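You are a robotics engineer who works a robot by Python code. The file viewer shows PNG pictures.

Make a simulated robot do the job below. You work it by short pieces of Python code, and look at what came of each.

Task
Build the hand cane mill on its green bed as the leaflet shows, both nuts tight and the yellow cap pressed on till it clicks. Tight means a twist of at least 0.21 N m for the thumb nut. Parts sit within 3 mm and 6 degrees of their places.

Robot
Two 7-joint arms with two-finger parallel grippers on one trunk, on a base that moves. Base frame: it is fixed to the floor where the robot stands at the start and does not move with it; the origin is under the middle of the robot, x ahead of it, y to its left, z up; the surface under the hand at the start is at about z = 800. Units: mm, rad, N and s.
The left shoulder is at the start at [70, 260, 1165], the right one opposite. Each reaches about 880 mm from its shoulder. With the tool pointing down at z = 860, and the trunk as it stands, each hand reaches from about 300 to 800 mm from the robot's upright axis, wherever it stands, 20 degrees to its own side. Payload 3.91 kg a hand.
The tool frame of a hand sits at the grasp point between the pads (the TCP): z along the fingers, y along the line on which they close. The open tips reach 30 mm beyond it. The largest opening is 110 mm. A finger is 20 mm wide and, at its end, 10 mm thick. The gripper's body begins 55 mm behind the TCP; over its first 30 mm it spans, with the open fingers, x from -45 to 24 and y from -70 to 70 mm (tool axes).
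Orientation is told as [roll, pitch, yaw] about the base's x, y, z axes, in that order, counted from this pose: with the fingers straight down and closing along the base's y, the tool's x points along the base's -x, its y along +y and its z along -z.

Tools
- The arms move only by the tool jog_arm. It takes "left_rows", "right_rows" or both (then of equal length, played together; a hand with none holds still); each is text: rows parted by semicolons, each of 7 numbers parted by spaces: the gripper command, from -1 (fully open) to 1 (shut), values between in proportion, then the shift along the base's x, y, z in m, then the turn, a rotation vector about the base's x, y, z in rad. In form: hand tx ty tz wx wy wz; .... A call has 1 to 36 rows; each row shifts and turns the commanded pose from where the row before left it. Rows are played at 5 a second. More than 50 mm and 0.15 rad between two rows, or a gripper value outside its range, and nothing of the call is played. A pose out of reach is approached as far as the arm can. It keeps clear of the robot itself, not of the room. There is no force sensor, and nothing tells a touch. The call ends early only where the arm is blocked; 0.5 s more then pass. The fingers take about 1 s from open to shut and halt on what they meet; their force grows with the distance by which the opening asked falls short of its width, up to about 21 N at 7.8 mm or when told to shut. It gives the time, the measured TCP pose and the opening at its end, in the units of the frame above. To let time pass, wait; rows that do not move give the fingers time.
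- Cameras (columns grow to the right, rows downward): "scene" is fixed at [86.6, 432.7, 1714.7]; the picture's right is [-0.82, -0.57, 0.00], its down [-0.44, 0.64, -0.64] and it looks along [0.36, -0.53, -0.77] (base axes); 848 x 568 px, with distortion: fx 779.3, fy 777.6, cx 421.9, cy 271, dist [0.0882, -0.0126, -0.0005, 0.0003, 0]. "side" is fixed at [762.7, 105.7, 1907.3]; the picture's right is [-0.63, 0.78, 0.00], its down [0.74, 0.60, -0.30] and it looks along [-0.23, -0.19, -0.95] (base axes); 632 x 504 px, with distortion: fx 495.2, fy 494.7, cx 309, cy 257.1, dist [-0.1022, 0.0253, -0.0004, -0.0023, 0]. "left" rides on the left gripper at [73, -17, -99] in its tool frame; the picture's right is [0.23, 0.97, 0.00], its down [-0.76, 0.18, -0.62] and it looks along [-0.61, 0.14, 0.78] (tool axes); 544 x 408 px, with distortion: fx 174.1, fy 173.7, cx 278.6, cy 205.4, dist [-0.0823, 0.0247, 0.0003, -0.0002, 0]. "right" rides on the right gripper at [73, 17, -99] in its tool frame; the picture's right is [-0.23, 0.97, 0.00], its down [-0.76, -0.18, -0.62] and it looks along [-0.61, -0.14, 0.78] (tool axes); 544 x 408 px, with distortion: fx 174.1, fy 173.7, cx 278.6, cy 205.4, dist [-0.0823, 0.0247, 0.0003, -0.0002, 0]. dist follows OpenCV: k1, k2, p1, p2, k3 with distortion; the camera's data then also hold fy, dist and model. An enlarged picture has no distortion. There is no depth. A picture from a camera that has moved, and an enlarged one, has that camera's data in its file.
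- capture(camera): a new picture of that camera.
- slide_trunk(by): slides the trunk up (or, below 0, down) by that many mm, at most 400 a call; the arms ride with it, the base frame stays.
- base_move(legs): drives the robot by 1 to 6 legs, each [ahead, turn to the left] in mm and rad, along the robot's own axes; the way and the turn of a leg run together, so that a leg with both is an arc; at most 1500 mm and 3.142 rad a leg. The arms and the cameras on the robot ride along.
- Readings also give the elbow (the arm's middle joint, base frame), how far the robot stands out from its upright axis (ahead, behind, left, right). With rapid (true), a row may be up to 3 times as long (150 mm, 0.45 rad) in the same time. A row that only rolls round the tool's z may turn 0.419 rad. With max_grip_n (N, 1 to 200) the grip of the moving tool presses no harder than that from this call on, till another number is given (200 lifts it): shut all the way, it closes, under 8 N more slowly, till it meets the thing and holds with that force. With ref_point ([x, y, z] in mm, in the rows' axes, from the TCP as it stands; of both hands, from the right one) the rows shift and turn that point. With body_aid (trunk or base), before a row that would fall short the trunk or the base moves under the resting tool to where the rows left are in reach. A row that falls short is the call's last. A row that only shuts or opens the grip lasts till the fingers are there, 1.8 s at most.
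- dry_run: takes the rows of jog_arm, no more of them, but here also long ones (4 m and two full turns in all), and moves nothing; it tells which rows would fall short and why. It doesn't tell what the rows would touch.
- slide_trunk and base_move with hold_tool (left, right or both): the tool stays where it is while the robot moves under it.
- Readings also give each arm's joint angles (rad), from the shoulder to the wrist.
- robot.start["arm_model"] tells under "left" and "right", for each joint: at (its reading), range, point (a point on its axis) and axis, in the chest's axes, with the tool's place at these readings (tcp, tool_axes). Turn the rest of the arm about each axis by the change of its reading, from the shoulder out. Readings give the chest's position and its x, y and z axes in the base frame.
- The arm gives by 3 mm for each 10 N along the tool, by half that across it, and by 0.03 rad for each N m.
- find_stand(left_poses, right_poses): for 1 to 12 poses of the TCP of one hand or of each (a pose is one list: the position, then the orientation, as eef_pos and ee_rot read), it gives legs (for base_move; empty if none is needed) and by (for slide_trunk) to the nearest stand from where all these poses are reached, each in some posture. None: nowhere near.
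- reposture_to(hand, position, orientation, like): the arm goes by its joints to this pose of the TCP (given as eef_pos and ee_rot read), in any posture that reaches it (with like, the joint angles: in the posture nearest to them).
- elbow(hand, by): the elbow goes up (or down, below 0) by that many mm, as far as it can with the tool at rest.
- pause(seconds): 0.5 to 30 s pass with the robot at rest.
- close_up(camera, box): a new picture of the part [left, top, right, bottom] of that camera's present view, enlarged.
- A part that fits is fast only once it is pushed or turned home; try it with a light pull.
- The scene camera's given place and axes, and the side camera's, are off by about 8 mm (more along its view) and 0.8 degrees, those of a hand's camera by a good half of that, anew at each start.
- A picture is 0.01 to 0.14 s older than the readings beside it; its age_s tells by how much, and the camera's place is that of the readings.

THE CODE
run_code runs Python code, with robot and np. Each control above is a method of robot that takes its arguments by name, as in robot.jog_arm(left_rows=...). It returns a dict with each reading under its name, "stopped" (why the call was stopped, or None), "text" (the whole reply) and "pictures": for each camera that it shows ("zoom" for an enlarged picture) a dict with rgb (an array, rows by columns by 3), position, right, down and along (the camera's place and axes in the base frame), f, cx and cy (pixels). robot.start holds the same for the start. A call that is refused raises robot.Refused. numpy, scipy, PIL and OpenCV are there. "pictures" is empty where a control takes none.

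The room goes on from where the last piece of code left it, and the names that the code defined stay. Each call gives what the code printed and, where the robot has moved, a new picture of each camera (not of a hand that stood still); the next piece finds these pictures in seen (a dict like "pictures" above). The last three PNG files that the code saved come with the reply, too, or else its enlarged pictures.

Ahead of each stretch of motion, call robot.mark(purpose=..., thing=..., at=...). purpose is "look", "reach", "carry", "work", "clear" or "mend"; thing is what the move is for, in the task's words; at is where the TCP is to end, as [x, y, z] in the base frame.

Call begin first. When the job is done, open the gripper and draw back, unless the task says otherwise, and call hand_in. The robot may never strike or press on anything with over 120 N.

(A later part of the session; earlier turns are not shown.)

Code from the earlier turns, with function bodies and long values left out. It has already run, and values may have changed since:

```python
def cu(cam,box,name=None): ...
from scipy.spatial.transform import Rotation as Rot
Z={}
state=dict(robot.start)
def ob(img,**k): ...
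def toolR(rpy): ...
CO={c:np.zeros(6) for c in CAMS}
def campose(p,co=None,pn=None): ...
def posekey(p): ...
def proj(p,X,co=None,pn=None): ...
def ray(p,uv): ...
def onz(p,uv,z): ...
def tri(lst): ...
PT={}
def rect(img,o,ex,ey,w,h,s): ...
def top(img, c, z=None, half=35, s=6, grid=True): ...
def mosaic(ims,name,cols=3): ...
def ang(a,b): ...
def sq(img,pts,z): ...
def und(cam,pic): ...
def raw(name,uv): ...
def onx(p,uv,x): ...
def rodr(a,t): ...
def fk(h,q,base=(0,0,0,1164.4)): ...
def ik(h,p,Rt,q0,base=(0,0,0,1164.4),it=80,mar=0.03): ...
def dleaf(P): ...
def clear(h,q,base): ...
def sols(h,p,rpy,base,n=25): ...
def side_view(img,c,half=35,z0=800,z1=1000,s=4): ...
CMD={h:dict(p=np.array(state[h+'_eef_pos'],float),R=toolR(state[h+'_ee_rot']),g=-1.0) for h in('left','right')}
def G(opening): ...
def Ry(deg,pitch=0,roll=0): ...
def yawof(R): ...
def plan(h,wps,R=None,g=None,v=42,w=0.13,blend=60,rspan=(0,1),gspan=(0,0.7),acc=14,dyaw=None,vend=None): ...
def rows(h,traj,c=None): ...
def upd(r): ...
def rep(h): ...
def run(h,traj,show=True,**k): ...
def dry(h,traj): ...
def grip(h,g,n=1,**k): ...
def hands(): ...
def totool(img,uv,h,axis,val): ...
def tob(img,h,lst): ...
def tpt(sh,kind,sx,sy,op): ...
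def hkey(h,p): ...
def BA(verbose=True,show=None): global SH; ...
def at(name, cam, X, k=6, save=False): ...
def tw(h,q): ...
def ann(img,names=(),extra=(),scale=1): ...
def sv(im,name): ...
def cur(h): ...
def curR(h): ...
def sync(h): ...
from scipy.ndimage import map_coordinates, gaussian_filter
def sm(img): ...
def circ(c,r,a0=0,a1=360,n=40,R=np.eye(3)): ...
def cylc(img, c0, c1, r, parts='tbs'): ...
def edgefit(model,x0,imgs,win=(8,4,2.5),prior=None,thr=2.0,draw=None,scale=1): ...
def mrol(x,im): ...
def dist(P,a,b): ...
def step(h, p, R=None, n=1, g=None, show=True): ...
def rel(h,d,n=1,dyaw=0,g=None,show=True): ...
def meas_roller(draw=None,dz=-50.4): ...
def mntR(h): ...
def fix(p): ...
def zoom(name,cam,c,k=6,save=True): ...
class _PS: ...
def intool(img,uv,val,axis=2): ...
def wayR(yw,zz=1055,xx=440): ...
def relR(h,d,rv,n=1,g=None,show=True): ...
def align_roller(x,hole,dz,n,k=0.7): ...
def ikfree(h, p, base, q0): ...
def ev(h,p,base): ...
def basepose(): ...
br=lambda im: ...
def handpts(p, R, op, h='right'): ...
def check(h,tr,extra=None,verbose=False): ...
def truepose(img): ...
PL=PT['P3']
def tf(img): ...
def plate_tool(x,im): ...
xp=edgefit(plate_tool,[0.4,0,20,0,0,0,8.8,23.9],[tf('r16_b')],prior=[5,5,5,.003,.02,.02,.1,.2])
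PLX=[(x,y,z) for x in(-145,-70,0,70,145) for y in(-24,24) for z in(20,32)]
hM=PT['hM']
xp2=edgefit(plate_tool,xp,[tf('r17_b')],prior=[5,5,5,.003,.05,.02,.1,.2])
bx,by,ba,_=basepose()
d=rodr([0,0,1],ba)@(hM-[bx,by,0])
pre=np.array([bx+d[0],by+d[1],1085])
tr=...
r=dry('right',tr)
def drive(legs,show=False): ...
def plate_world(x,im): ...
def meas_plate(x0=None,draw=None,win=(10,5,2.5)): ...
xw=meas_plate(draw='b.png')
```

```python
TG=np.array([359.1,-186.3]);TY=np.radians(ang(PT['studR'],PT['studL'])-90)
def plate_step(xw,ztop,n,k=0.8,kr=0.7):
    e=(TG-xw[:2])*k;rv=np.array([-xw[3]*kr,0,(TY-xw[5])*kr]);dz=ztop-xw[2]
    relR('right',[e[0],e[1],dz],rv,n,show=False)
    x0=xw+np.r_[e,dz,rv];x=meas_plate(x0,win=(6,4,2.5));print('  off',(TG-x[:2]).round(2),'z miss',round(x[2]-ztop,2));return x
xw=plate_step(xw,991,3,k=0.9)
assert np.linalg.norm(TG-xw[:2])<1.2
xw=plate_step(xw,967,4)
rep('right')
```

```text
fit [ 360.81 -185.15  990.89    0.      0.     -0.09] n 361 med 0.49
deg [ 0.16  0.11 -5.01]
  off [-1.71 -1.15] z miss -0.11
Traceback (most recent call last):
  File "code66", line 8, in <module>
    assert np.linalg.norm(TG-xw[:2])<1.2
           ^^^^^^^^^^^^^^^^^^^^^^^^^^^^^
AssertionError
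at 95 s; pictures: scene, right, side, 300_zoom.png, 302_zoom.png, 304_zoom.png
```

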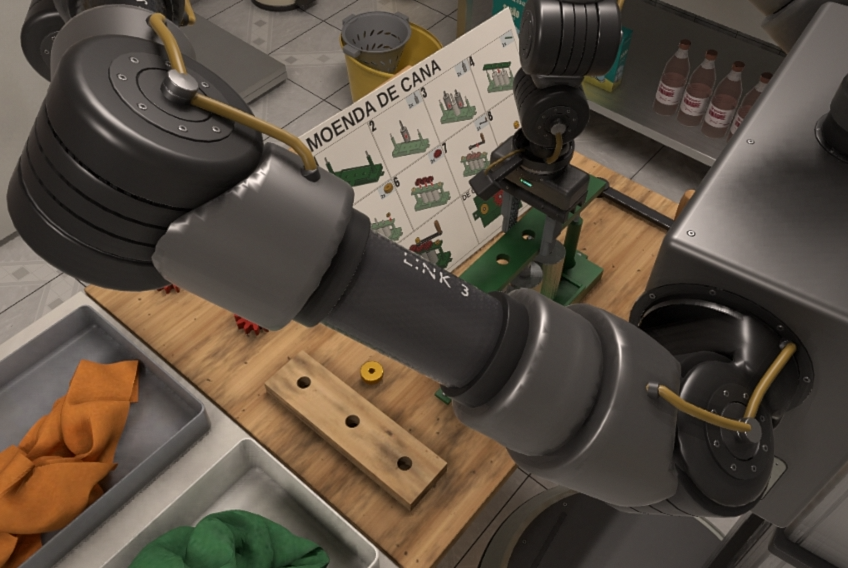

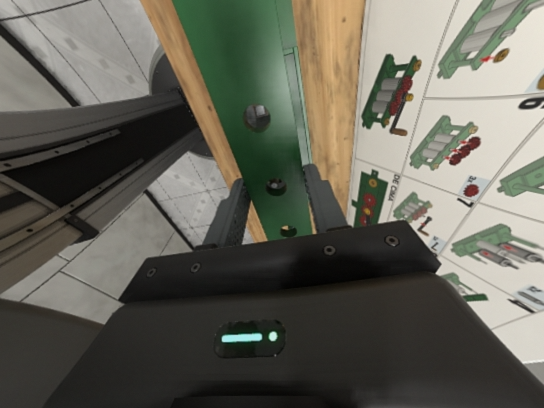

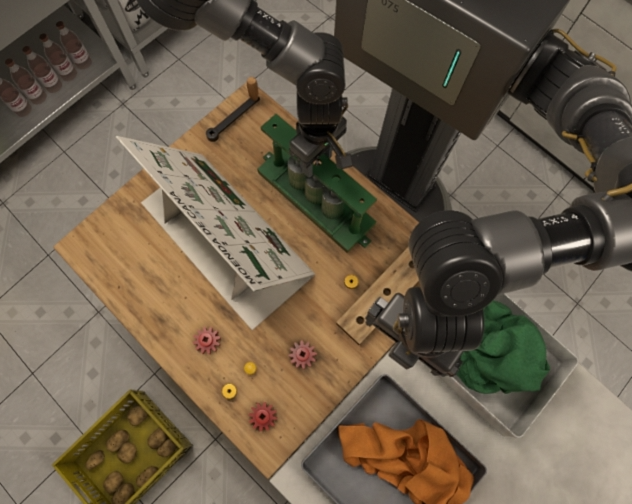

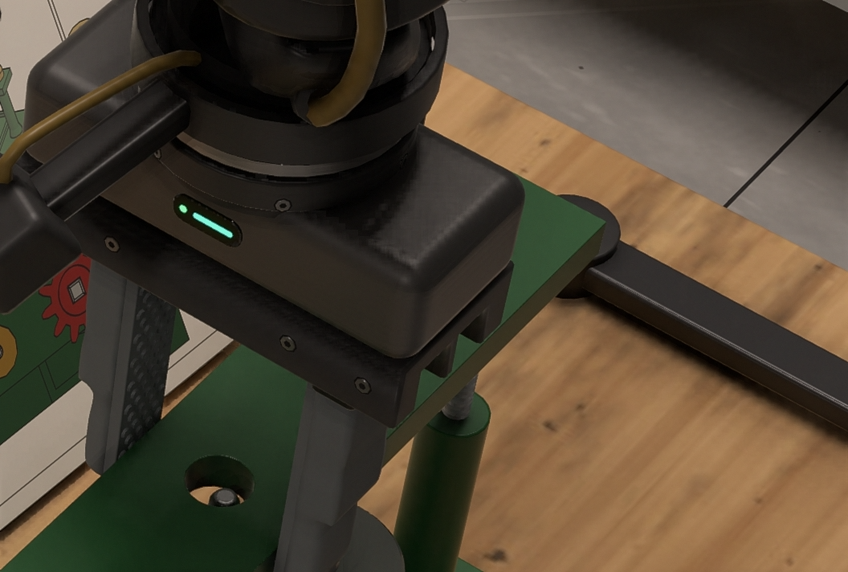

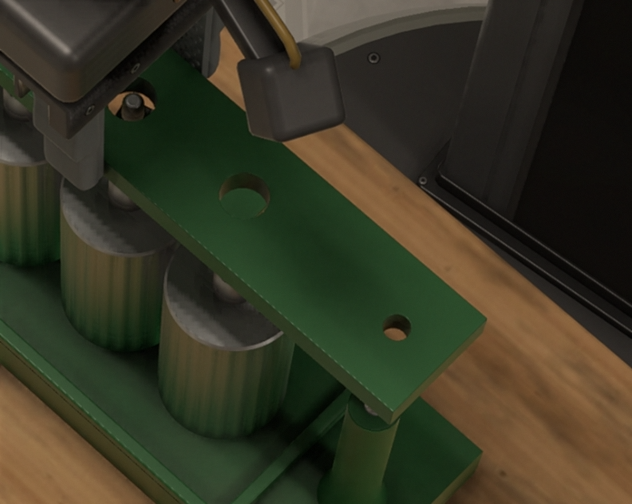

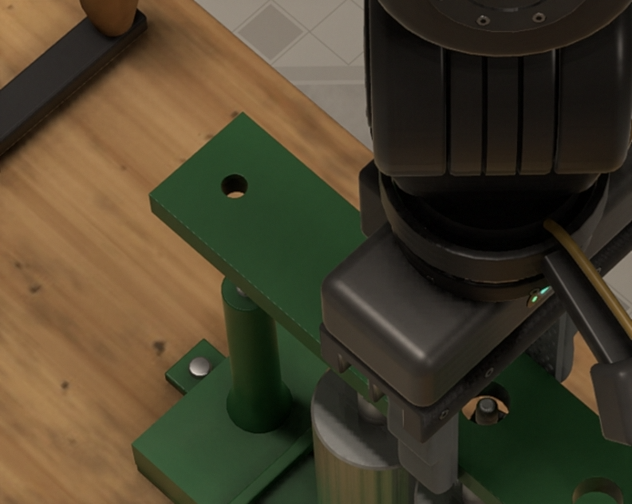

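```python
xw=plate_step(xw,989,2,k=0.6)
if np.linalg.norm(TG-xw[:2])>0.9: xw=plate_step(xw,988,1,k=0.6)
assert np.linalg.norm(TG-xw[:2])<0.9
xw=plate_step(xw,978,4,k=0.5)
assert abs(xw[2]-978)<1.5
xw=plate_step(xw,967,4,k=0.5)
rep('right')
```

```text
fit [ 359.87 -186.16  987.79   -0.     -0.     -0.09] n 379 med 0.48
deg [-0.25 -0.16 -5.02]
  off [-0.77 -0.14] z miss -1.21
fit [ 358.36 -186.29  980.2    -0.     -0.     -0.09] n 363 med 0.46
deg [-0.19 -0.12 -5.02]
  off [ 0.74 -0.01] z miss 2.2
Traceback (most recent call last):
  File "code67", line 6, in <module>
    assert abs(xw[2]-978)<1.5
           ^^^^^^^^^^^^^^^^^^
AssertionError
at 97 s; pictures: scene, right, side, 319_zoom.png, 321_zoom.png, 323_zoom.png
```

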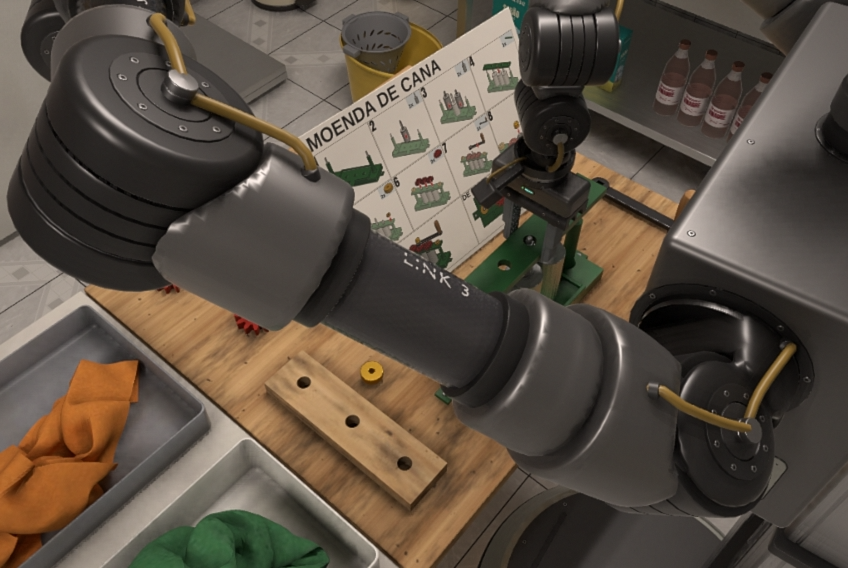

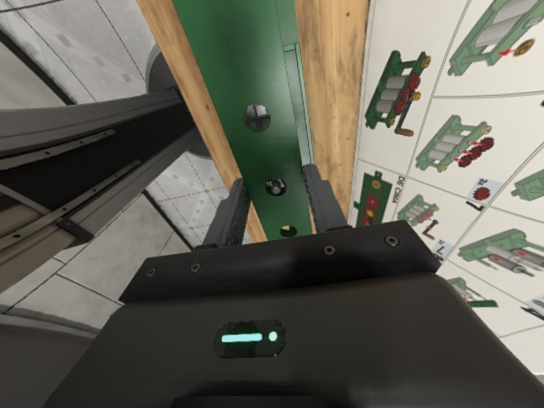

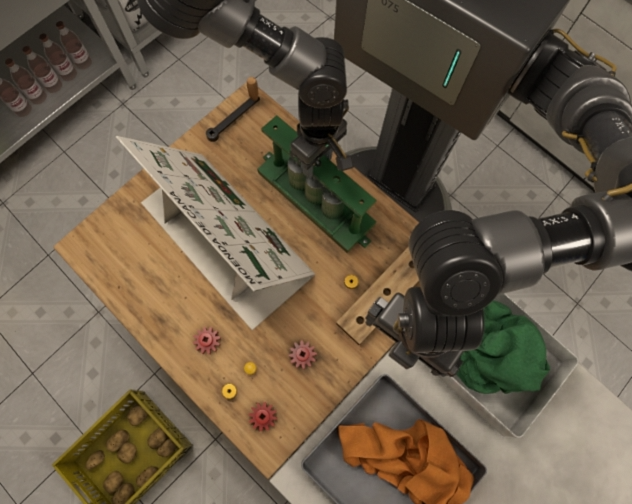

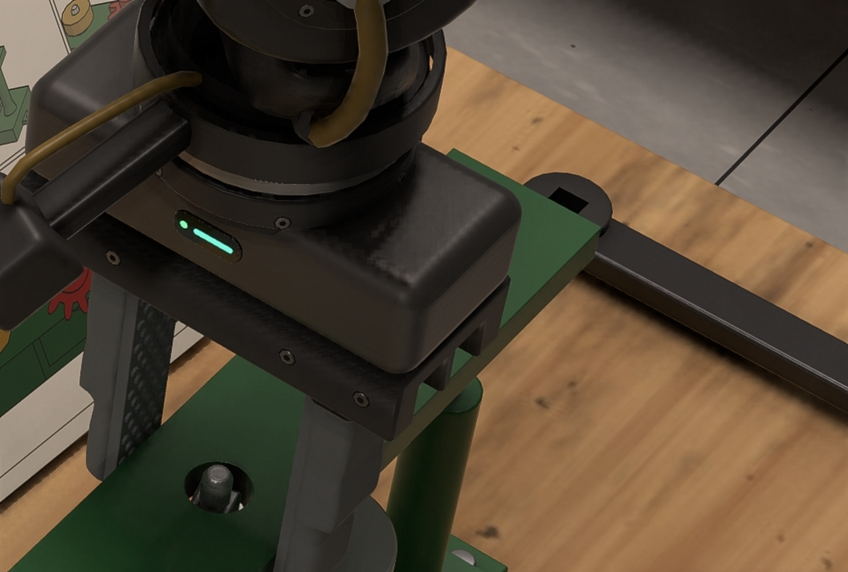

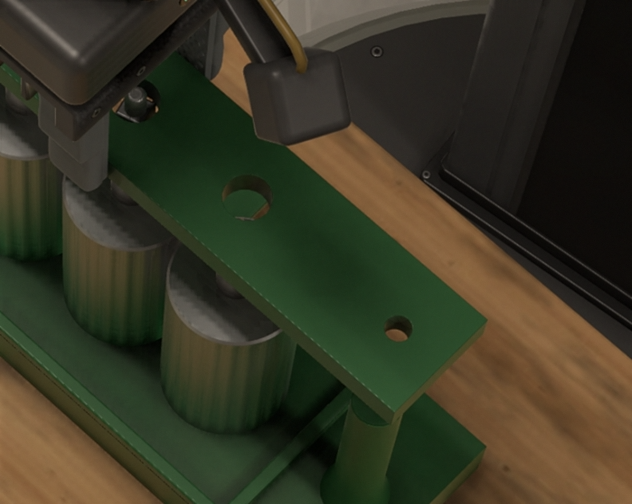

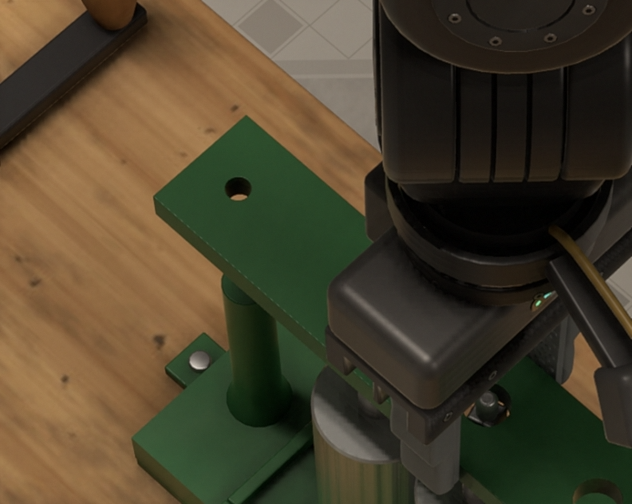

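```python
xw=plate_step(xw,962.5,5,k=0.6)
if np.linalg.norm(TG-xw[:2])>0.8: xw=plate_step(xw,xw[2]-0.7,1,k=0.6)
assert np.linalg.norm(TG-xw[:2])<1.0
xw=plate_step(xw,954,4,k=0.6)
rep('right')
if xw[2]<957:
    xw=plate_step(xw,943.5,4,k=0.5);rep('right')
```

```text
fit [ 357.97 -185.68  960.74    0.      0.     -0.1 ] n 371 med 0.48
deg [ 0.18  0.17 -5.52]
  off [ 1.13 -0.62] z miss -1.76
fit [ 359.06 -186.07  960.38   -0.     -0.     -0.09] n 361 med 0.46
deg [-0.27 -0.03 -4.95]
  off [ 0.04 -0.23] z miss 0.34
fit [ 359.15 -186.44  953.77   -0.     -0.     -0.09] n 366 med 0.46
deg [-0.21 -0.16 -5.02]
  off [-0.05  0.14] z miss -0.23
right t 100.2 pos [357.7, -186.3, 972.9] rpy [  0.11  -0.11 -94.94] open 47.9 err [-1.4 -1.3  0.4] [-0.29 -0.1   0.16] q [1.979, -0.016, -2.054, 2.334, -0.946, -0.01, -0.791] elb [454.4, -349.5, 1375.2] chest [29.8, -129.3, 1241.0]
fit [ 359.19 -186.79  943.27    0.     -0.     -0.09] n 333 med 0.44
deg [ 0.21 -0.12 -4.99]
  off [-0.09  0.49] z miss -0.23
right t 101.4 pos [359.5, -186.5, 962.5] rpy [  0.06   0.11 -95.  ] open 47.9 err [ 0.4 -1.6  0.3] [-0.2  -0.07  0.15] q [1.96, -0.021, -2.075, 2.328, -0.937, -0.042, -0.799] elb [459.6, -344.9, 1367.9] chest [29.6, -129.4, 1241.2]
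at 101 s; pictures: scene, right, side, 356_zoom.png, 358_zoom.png, 360_zoom.png
```

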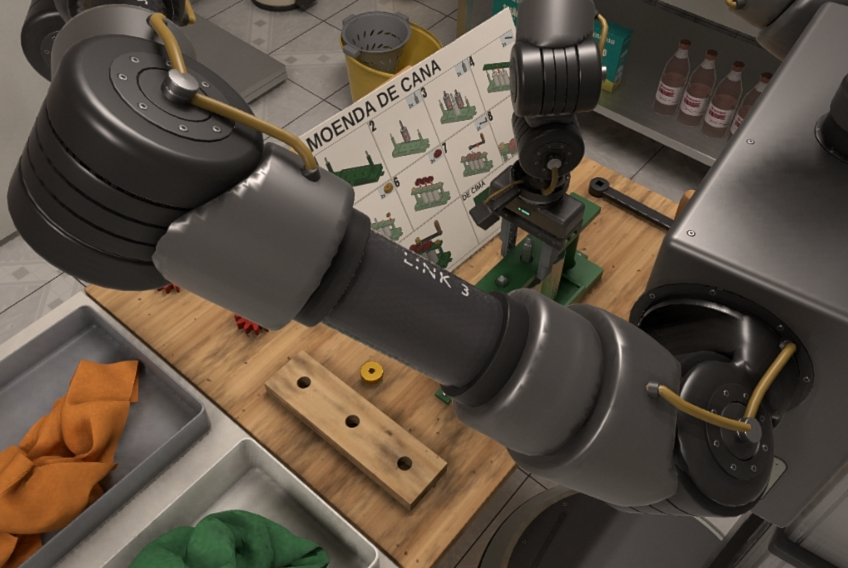

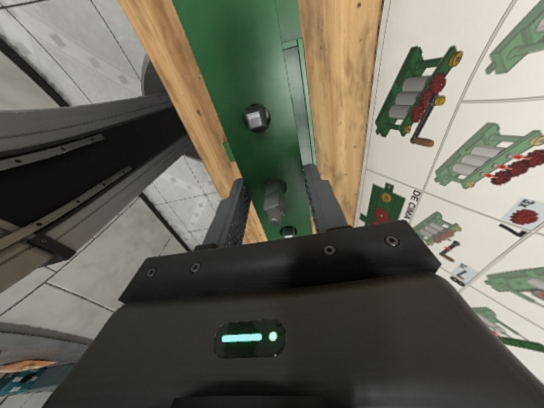

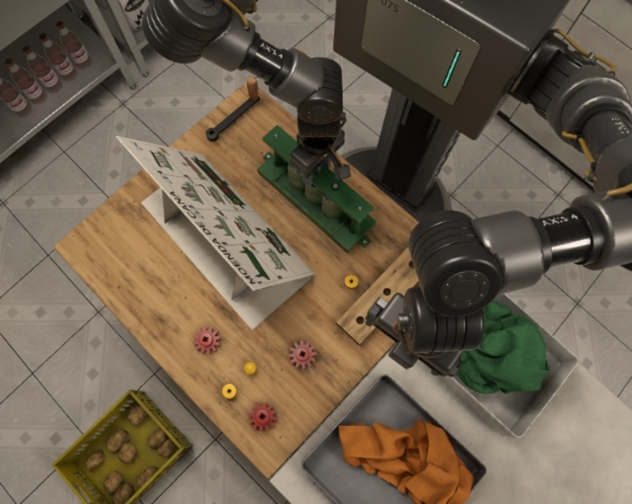

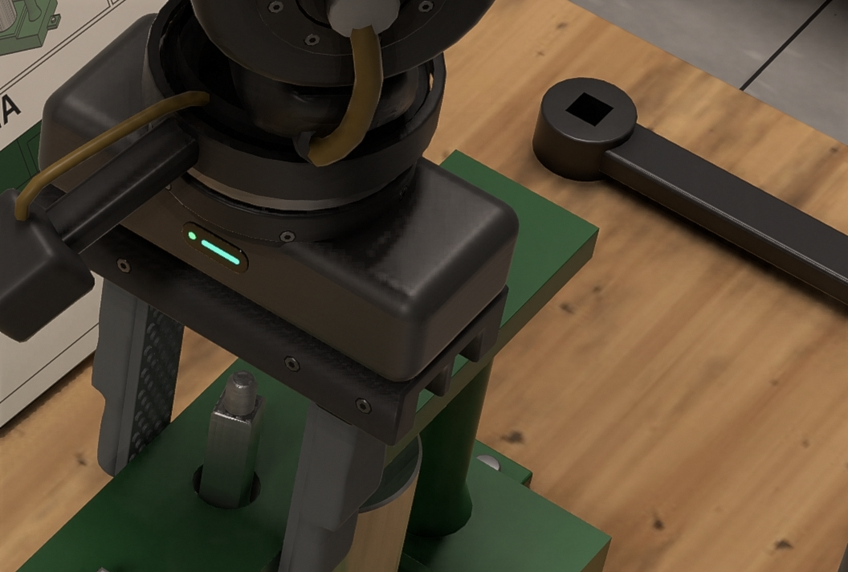

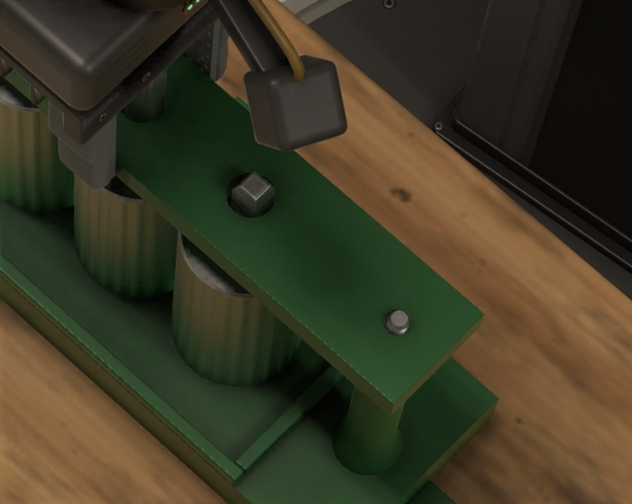

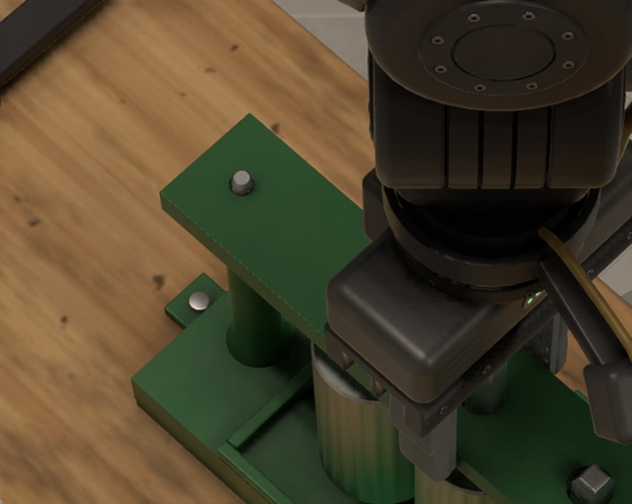

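```python
def mpost(x,im): return [circ(np.array([*PT['studL'][:2],x[0]]),x[1],0,352,40)]
print(edgefit(mpost,[917.5,10],['s_bedL','d_bedL']))
xw=plate_step(xw,935,3,k=0.5)
xw=plate_step(xw,928,3,k=0.3);rep('right')
```

```text
fit [915.72   9.4 ] n 70 med 0.26
[915.72170166   9.39813135]
fit [ 359.64 -186.06  935.71    0.     -0.     -0.09] n 302 med 0.36
deg [ 0.15 -0.03 -4.98]
  off [-0.54 -0.24] z miss 0.71
fit [ 359.63 -186.52  927.73   -0.     -0.     -0.09] n 302 med 0.32
deg [-0.08 -0.06 -4.99]
  off [-0.53  0.22] z miss -0.27
right t 103.4 pos [360.0, -186.0, 947.7] rpy [ -0.06   0.06 -95.  ] open 47.9 err [ 1.1 -1.3  1.4] [0.01 0.05 0.27] q [1.918, -0.03, -2.1, 2.307, -0.941, -0.075, -0.815] elb [465.6, -342.7, 1351.3] chest [29.0, -129.2, 1238.9]
at 103 s; pictures: scene, right, side, 375_zoom.png, 377_zoom.png, 379_zoom.png
```

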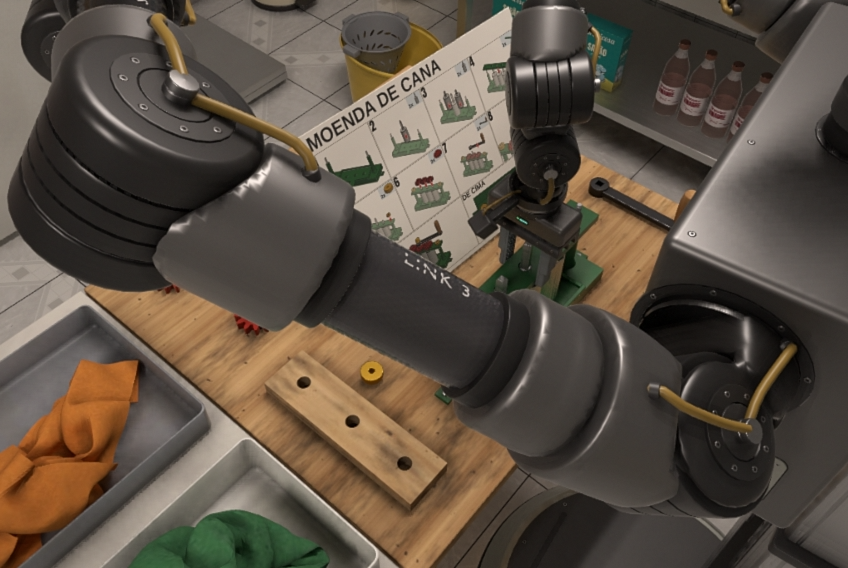

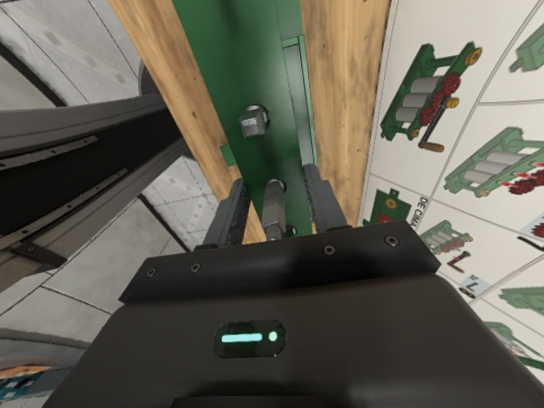

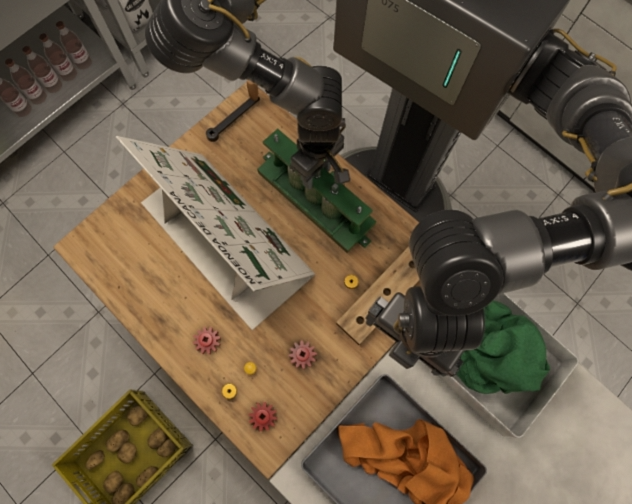

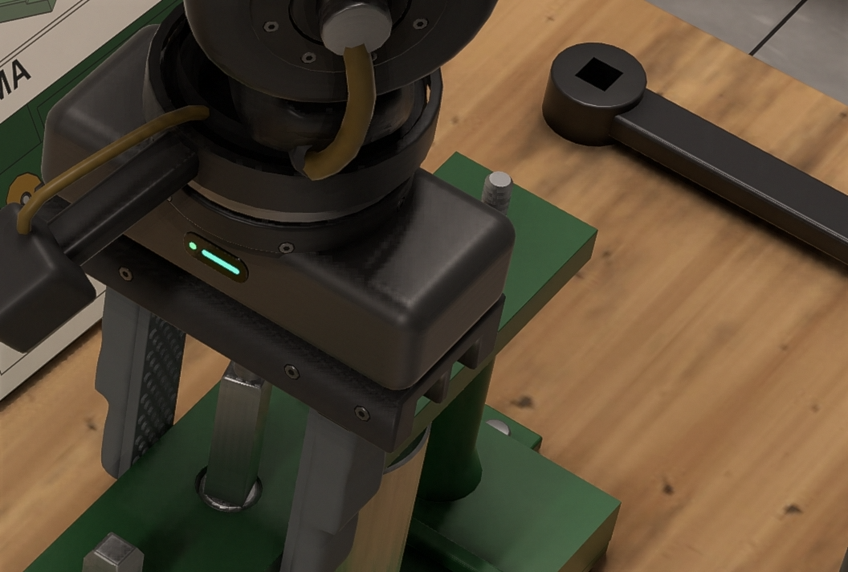

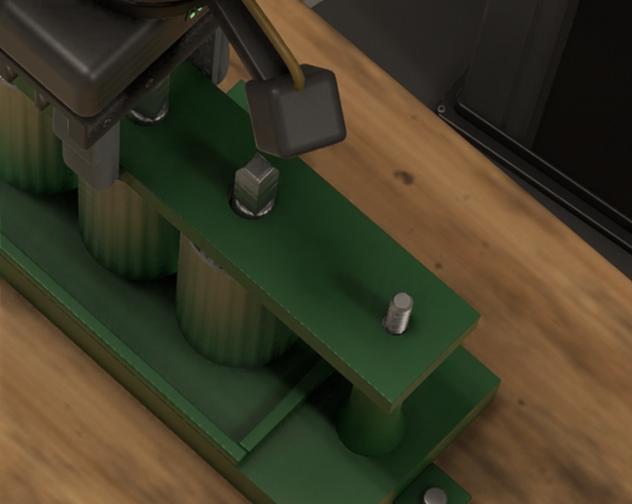

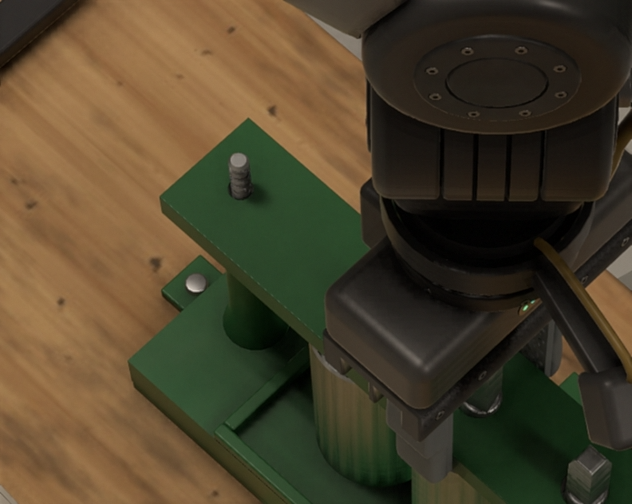

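```python
robot.mark(purpose='clear',thing='green top plate',at=[415,-400,1075])
grip('right',G(68))
CMD['right']['p']=np.array([359.5,-186.4,947.0])
tr=plan('right',[[359.5,-186.4,1060],[415,-400,1075]],R=Ry(-163),g=G(45),gspan=(0.5,1),rspan=(0.3,1),blend=30,v=40,acc=9)
r=dry('right',tr);check('right',tr);assert 'every row' in r['text']
run('right',tr)
def poly(c,r,a,n,R=np.eye(3),m=4):
    # regular n-gon with flats at distance r, first flat's normal at angle a
    o=[]
    for k in range(n):
        t=a+2*np.pi*k/n;nn=np.array([np.cos(t),np.sin(t),0]);tt=np.array([-np.sin(t),np.cos(t),0]);h=r*np.tan(np.pi/n)*0.7
        o.append(c+(nn*r+np.linspace(-h,h,m)[:,None]*tt)@R.T)
    return o
def nut_angle(imgs,c):
    best=[]
    for a in np.radians(np.arange(0,30,1.)):
        s=0
        for im in imgs:
            S=sm(im)
            A=np.concatenate(poly(c,14.6,a,12,m=7));B=np.concatenate(poly(c,15.4,a,12,m=7))
            va,vb=[np.stack([map_coordinates(S[...,k],proj(im,X).T[::-1],order=1) for k in range(3)],-1) for X in(A,B)]
            s+=np.linalg.norm(va-vb,axis=1).mean()
        best.append(s)
    return int(np.argmax(best))
mosaic([top('d_rol',PT['N1'],half=22,s=9),top('s_rol1',PT['N1'],half=22,s=9),top('d_g1',PT['N2'],half=22,s=9),top('s_g1',PT['N2'],half=22,s=9)],'a.png',2)
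print(nut_angle(['d_rol','s_rol1'],PT['N1']),nut_angle(['d_g1','s_g1'],PT['N2']))
```

```text
right t 104.1 pos [360.5, -185.8, 947.5] rpy [ -0.06   0.06 -95.  ] open 67.8 err [ 1.6 -1.1  1.2] [0.01 0.05 0.27] q [1.916, -0.03, -2.101, 2.306, -0.941, -0.075, -0.819] elb [463.3, -342.8, 1352.1] chest [29.0, -129.0, 1238.9]
16 every row is in reach
hand-leaflet 126 arm axis-leaflet 203
right t 108.2 pos [414.2, -398.7, 1074.9] rpy [   0.11   -0.06 -162.78] open 44.4 err [-0.8  1.3 -0.1] [-0.13  0.02  0.22] q [2.325, 0.703, -2.204, 2.426, -1.091, 0.29, -0.241] elb [340.3, -612.6, 1434.6] chest [29.3, -129.5, 1237.8]
17 1
at 108 s; pictures: scene, right, side, a.png
```

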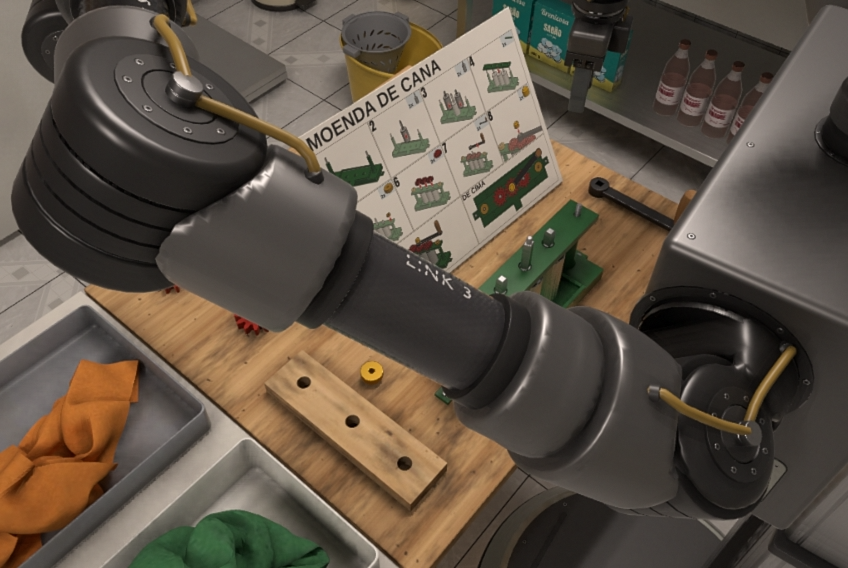

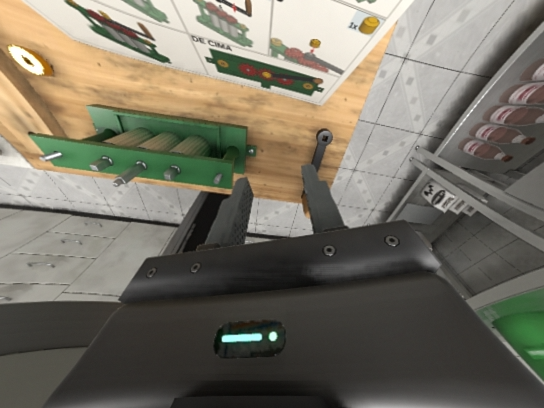

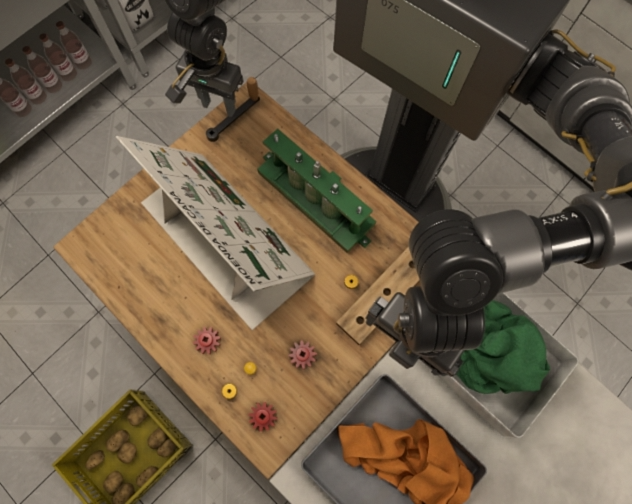

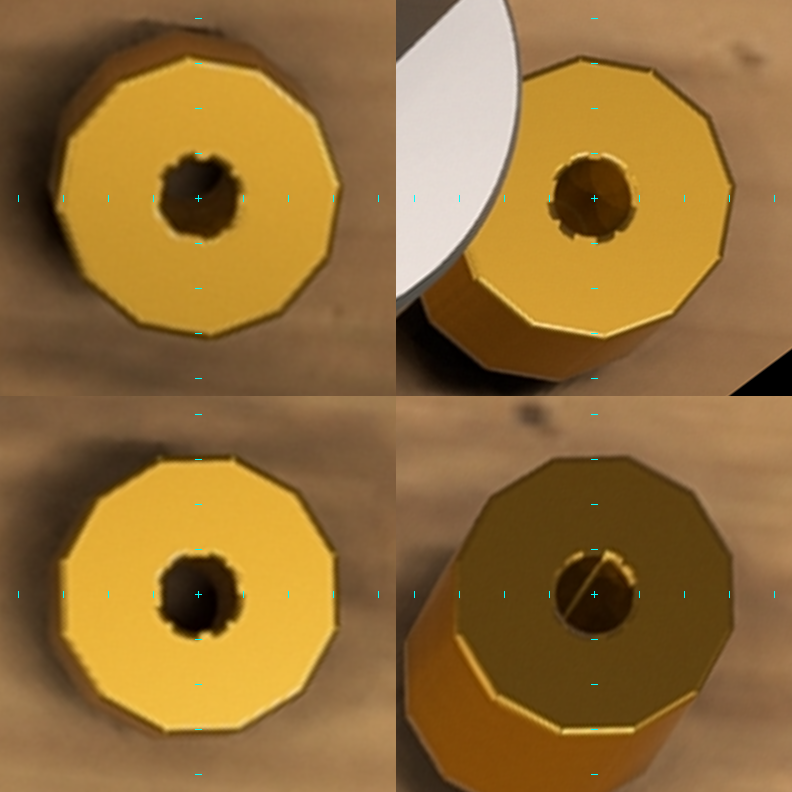

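```python
sync('left');N1=PT['N1']
robot.mark(purpose='reach',thing='near thumb nut',at=[N1[0],N1[1],833])
tr=plan('left',[[N1[0],N1[1]+4,1000],[N1[0],N1[1],885]],R=Ry(-11.5),g=G(46),blend=70,rspan=(0,0.6),v=42,acc=9)
r=dry('left',tr);check('left',tr);assert 'every row' in r['text']
run('left',tr)
at('l2_a','left',N1,k=4);at('l2_b','left',PT['cBL']+[-30,0,20],k=3);at('l2_c','left',PT['GC']+[30,-20,0],k=5)
mosaic([ann(k,PT.keys()) for k in('l2_a','l2_b','l2_c')],'a.png',2)
at('s_l2','scene',tw('left',[0,0,-30]),save=True);p=at('r_l2','right',tw('left',[0,0,-30]),save=True)
```

```text
14 every row is in reach
hand-leaflet 70 arm axis-leaflet 136
left t 111.3 pos [473.0, 9.8, 884.3] rpy [ -0.23   0.11 -11.4 ] open 45.5 err [-0.1  0.5 -0.7] [-0.2   0.16  0.1 ] q [1.592, 0.314, -1.944, 1.932, -1.215, -0.106, 2.946] elb [463.8, 231.0, 1234.2] chest [29.1, -129.7, 1238.0]
at 111 s; pictures: scene, left, side, a.png, s_l2.png, r_l2.png
```

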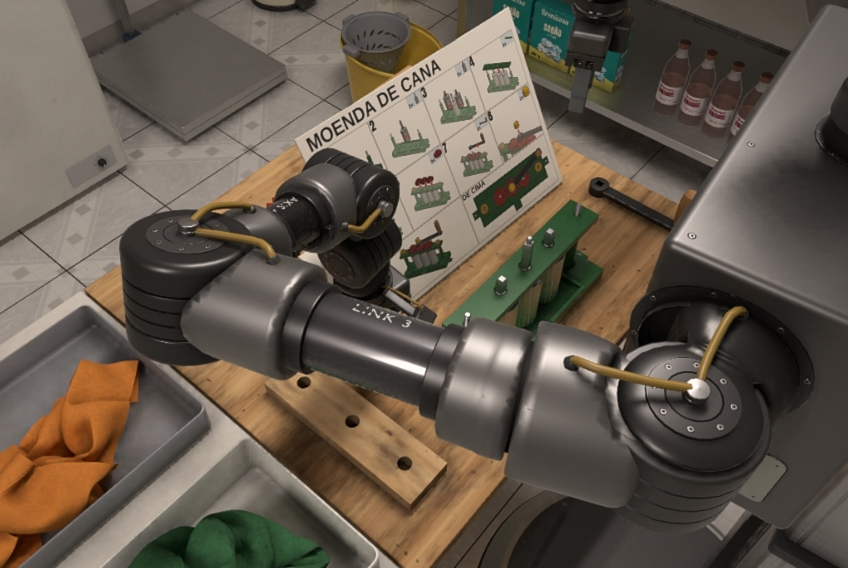

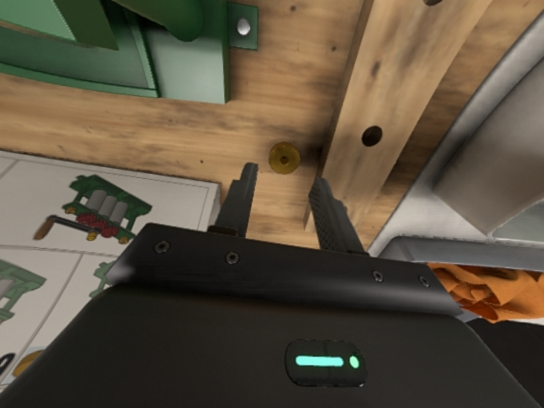

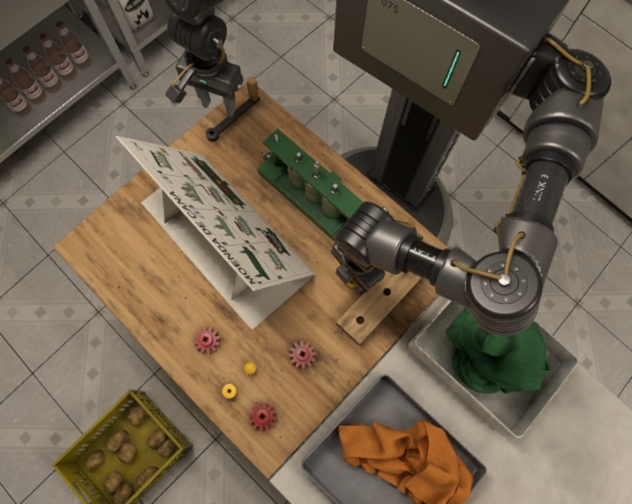

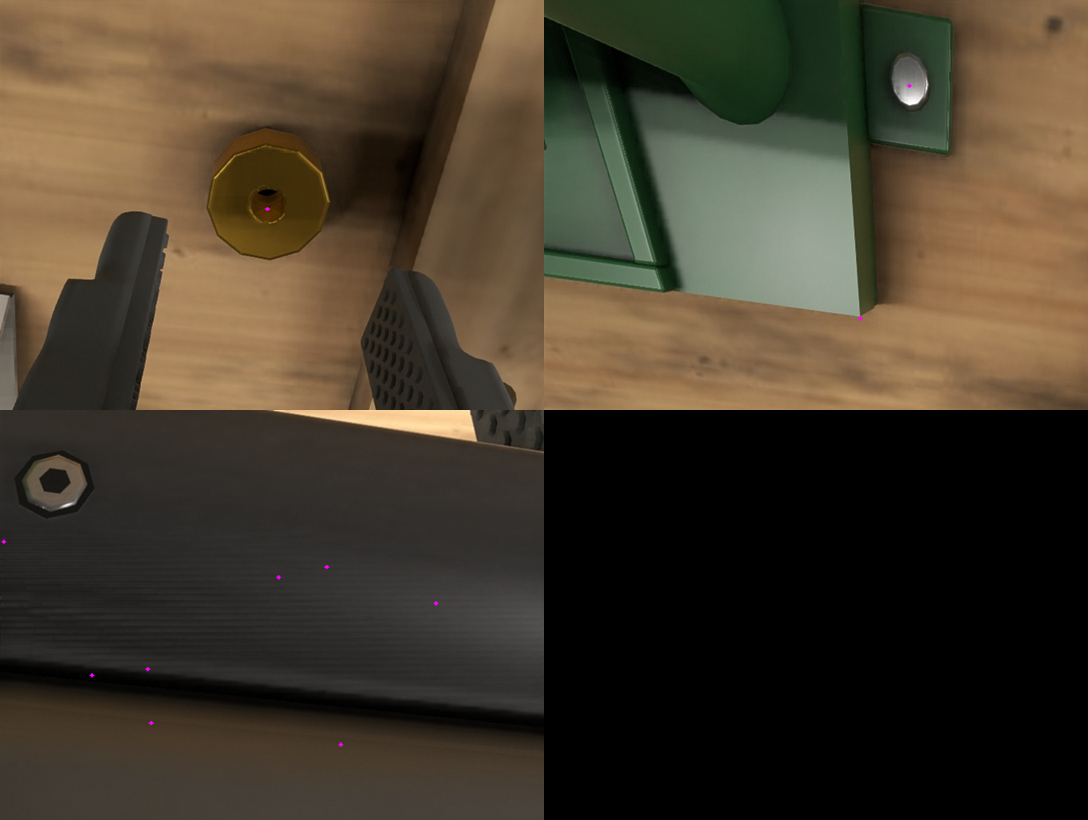

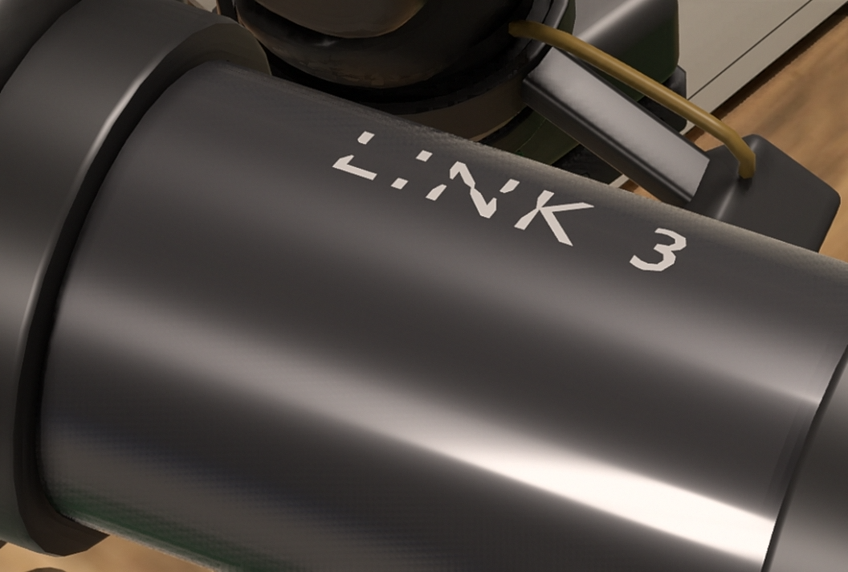

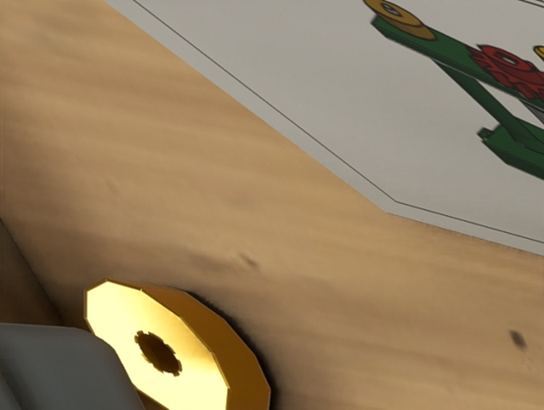

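```python
ob('l2_a',N1=(267.8,204.7));ob('l2_b',cBL=(316,316),boltL=(365.5,81.5))
tob('l2_a','left',[('t',1,-1,(166,219)),('t',1,1,(392,269)),('t',-1,1,(361,343))])
BA(verbose=False,show=['N1','studL']);print(CO['left'][:3].round(2),np.degrees(CO['left'][3:]).round(2))
t,R=truepose('l2_a');print(t,yawof(R));CMD['left']['p']=t;CMD['left']['R']=R
def nut_tool(x,im):
    c=x[:3];return poly(c,x[4],x[3],12)+[circ(c,4.6,0,350,20)]
def meas_nut_tool(h,x0,name='n_t',draw=None,prior=None):
    zoom(name,h,[283 if h=='left' else 274,185],k=5,save=False)
    x=edgefit(nut_tool,x0,[tf(name)],draw=draw,prior=prior or [5,5,3,.2,.1],win=(12,5,2.5));print('nut angle',np.degrees(x[3]).round(1));return x
N1=PT['N1']
tr=plan('left',[[N1[0],N1[1],833.5]],R=Ry(-11.5),g=G(42),v=20,acc=8,vend=(12,6))
r=dry('left',tr);assert 'every row' in r['text']
run('left',tr)
xn=meas_nut_tool('left',[0,0,17.2,0,15.1],draw='a.png')
```

```text
N1 [473.    9.4 816. ] [0.2 0.2 1. ]
studL [370.1 -61.9 947.6] [0.2 0.2 1. ]
res r4_c studL [ 3.  -1.2]
rms 0.5982919859904545
[-5.29 -0.97  3.58] [-0.05  0.06 -0.13]
[473.47997336   9.21014625 884.49080712] [ -0.26917756   0.10635026 -11.42566939]
7 every row is in reach
left t 113.0 pos [472.2, 9.2, 834.8] rpy [  0.17  -0.17 -11.29] open 42.4 err [-0.8 -0.2  1.3] [ 0.13 -0.2   0.21] q [1.506, 0.29, -2.005, 1.855, -1.154, -0.185, 2.892] elb [462.7, 219.3, 1201.2] chest [28.6, -129.3, 1237.0]
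fit [-7.08  2.46 27.68 -0.01 16.62] n 67 med 0.47
nut angle -0.7
at 113 s; pictures: scene, left, side, a.png
```

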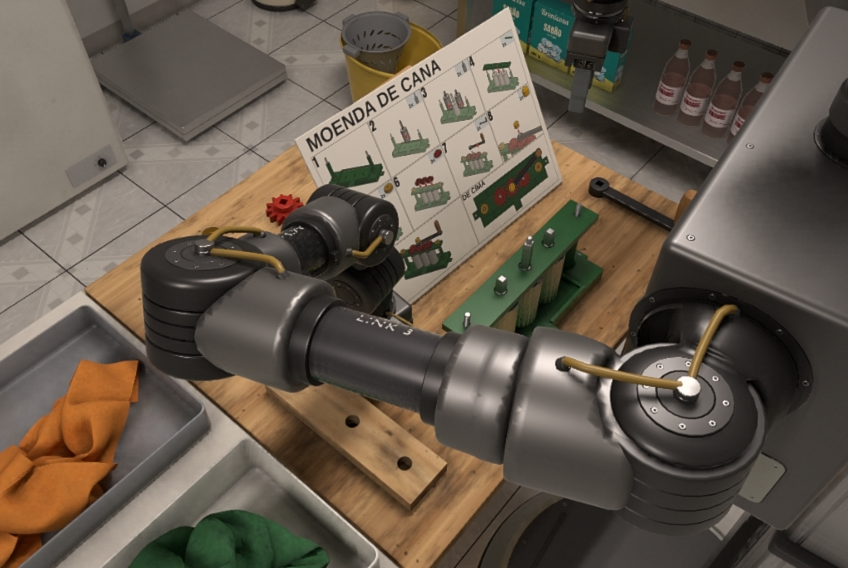

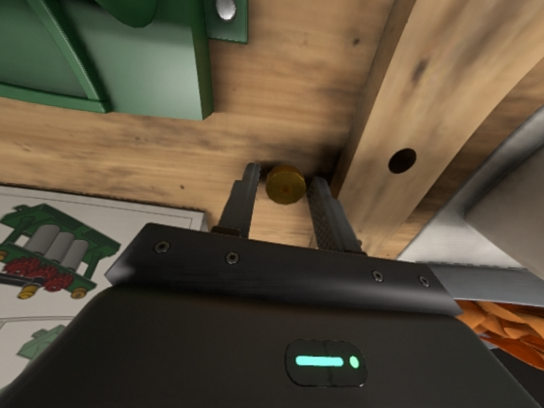

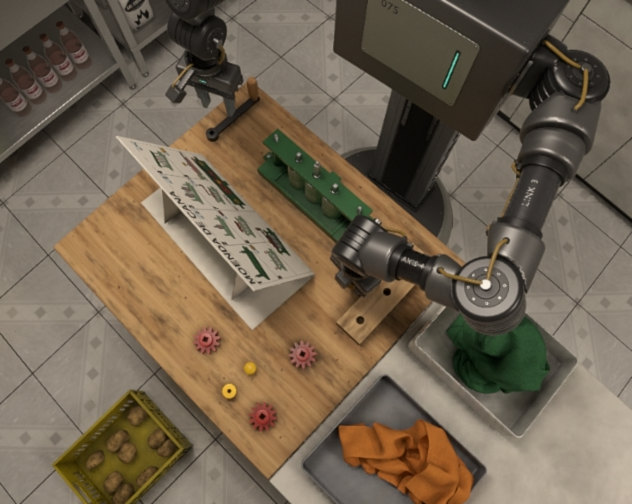

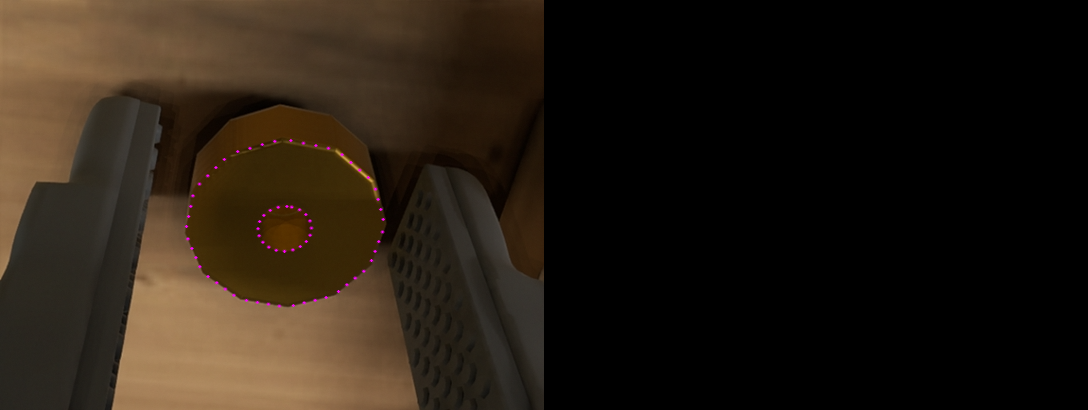

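```python
def meas_nut_tool(h,x0,name='n_t',draw=None,zs=0.3,new=True):
    if new: zoom(name,h,[283 if h=='left' else 274,185],k=5,save=False)
    x=edgefit(lambda x,im:nut_tool(np.r_[x,15.3],im),x0,[tf(name)],draw=draw,prior=[5,5,zs,.2],win=(12,5,2.5));print('nut angle',np.degrees(x[3]).round(1));return x
xn=meas_nut_tool('left',[0,0,18.5,0],new=False)
d=curR('left')@[xn[0],xn[1],0];print(d)
rel('left',[d[0]*0.8,d[1]*0.8,-1.5],g=G(37),show=False)
grip('left',1.0)
xn=meas_nut_tool('left',[0,0,17.2,0],draw='a.png')
```

```text
fit [-1.91  0.8  19.1  -0.02] n 58 med 0.67
nut angle -1.1
[2.0262432  0.41342371 0.0081245 ]
left t 114.7 pos [473.8, 10.1, 832.7] rpy [  0.17  -0.17 -11.29] open 30.5 err [-0.8  0.4  0.7] [ 0.13 -0.2   0.21] q [1.504, 0.29, -2.005, 1.843, -1.15, -0.183, 2.882] elb [459.3, 220.8, 1197.5] chest [28.6, -129.1, 1237.0]
fit [ 0.3   0.24 17.73 -0.01] n 61 med 0.66
nut angle -0.7
at 115 s; pictures: scene, left, side, a.png
```

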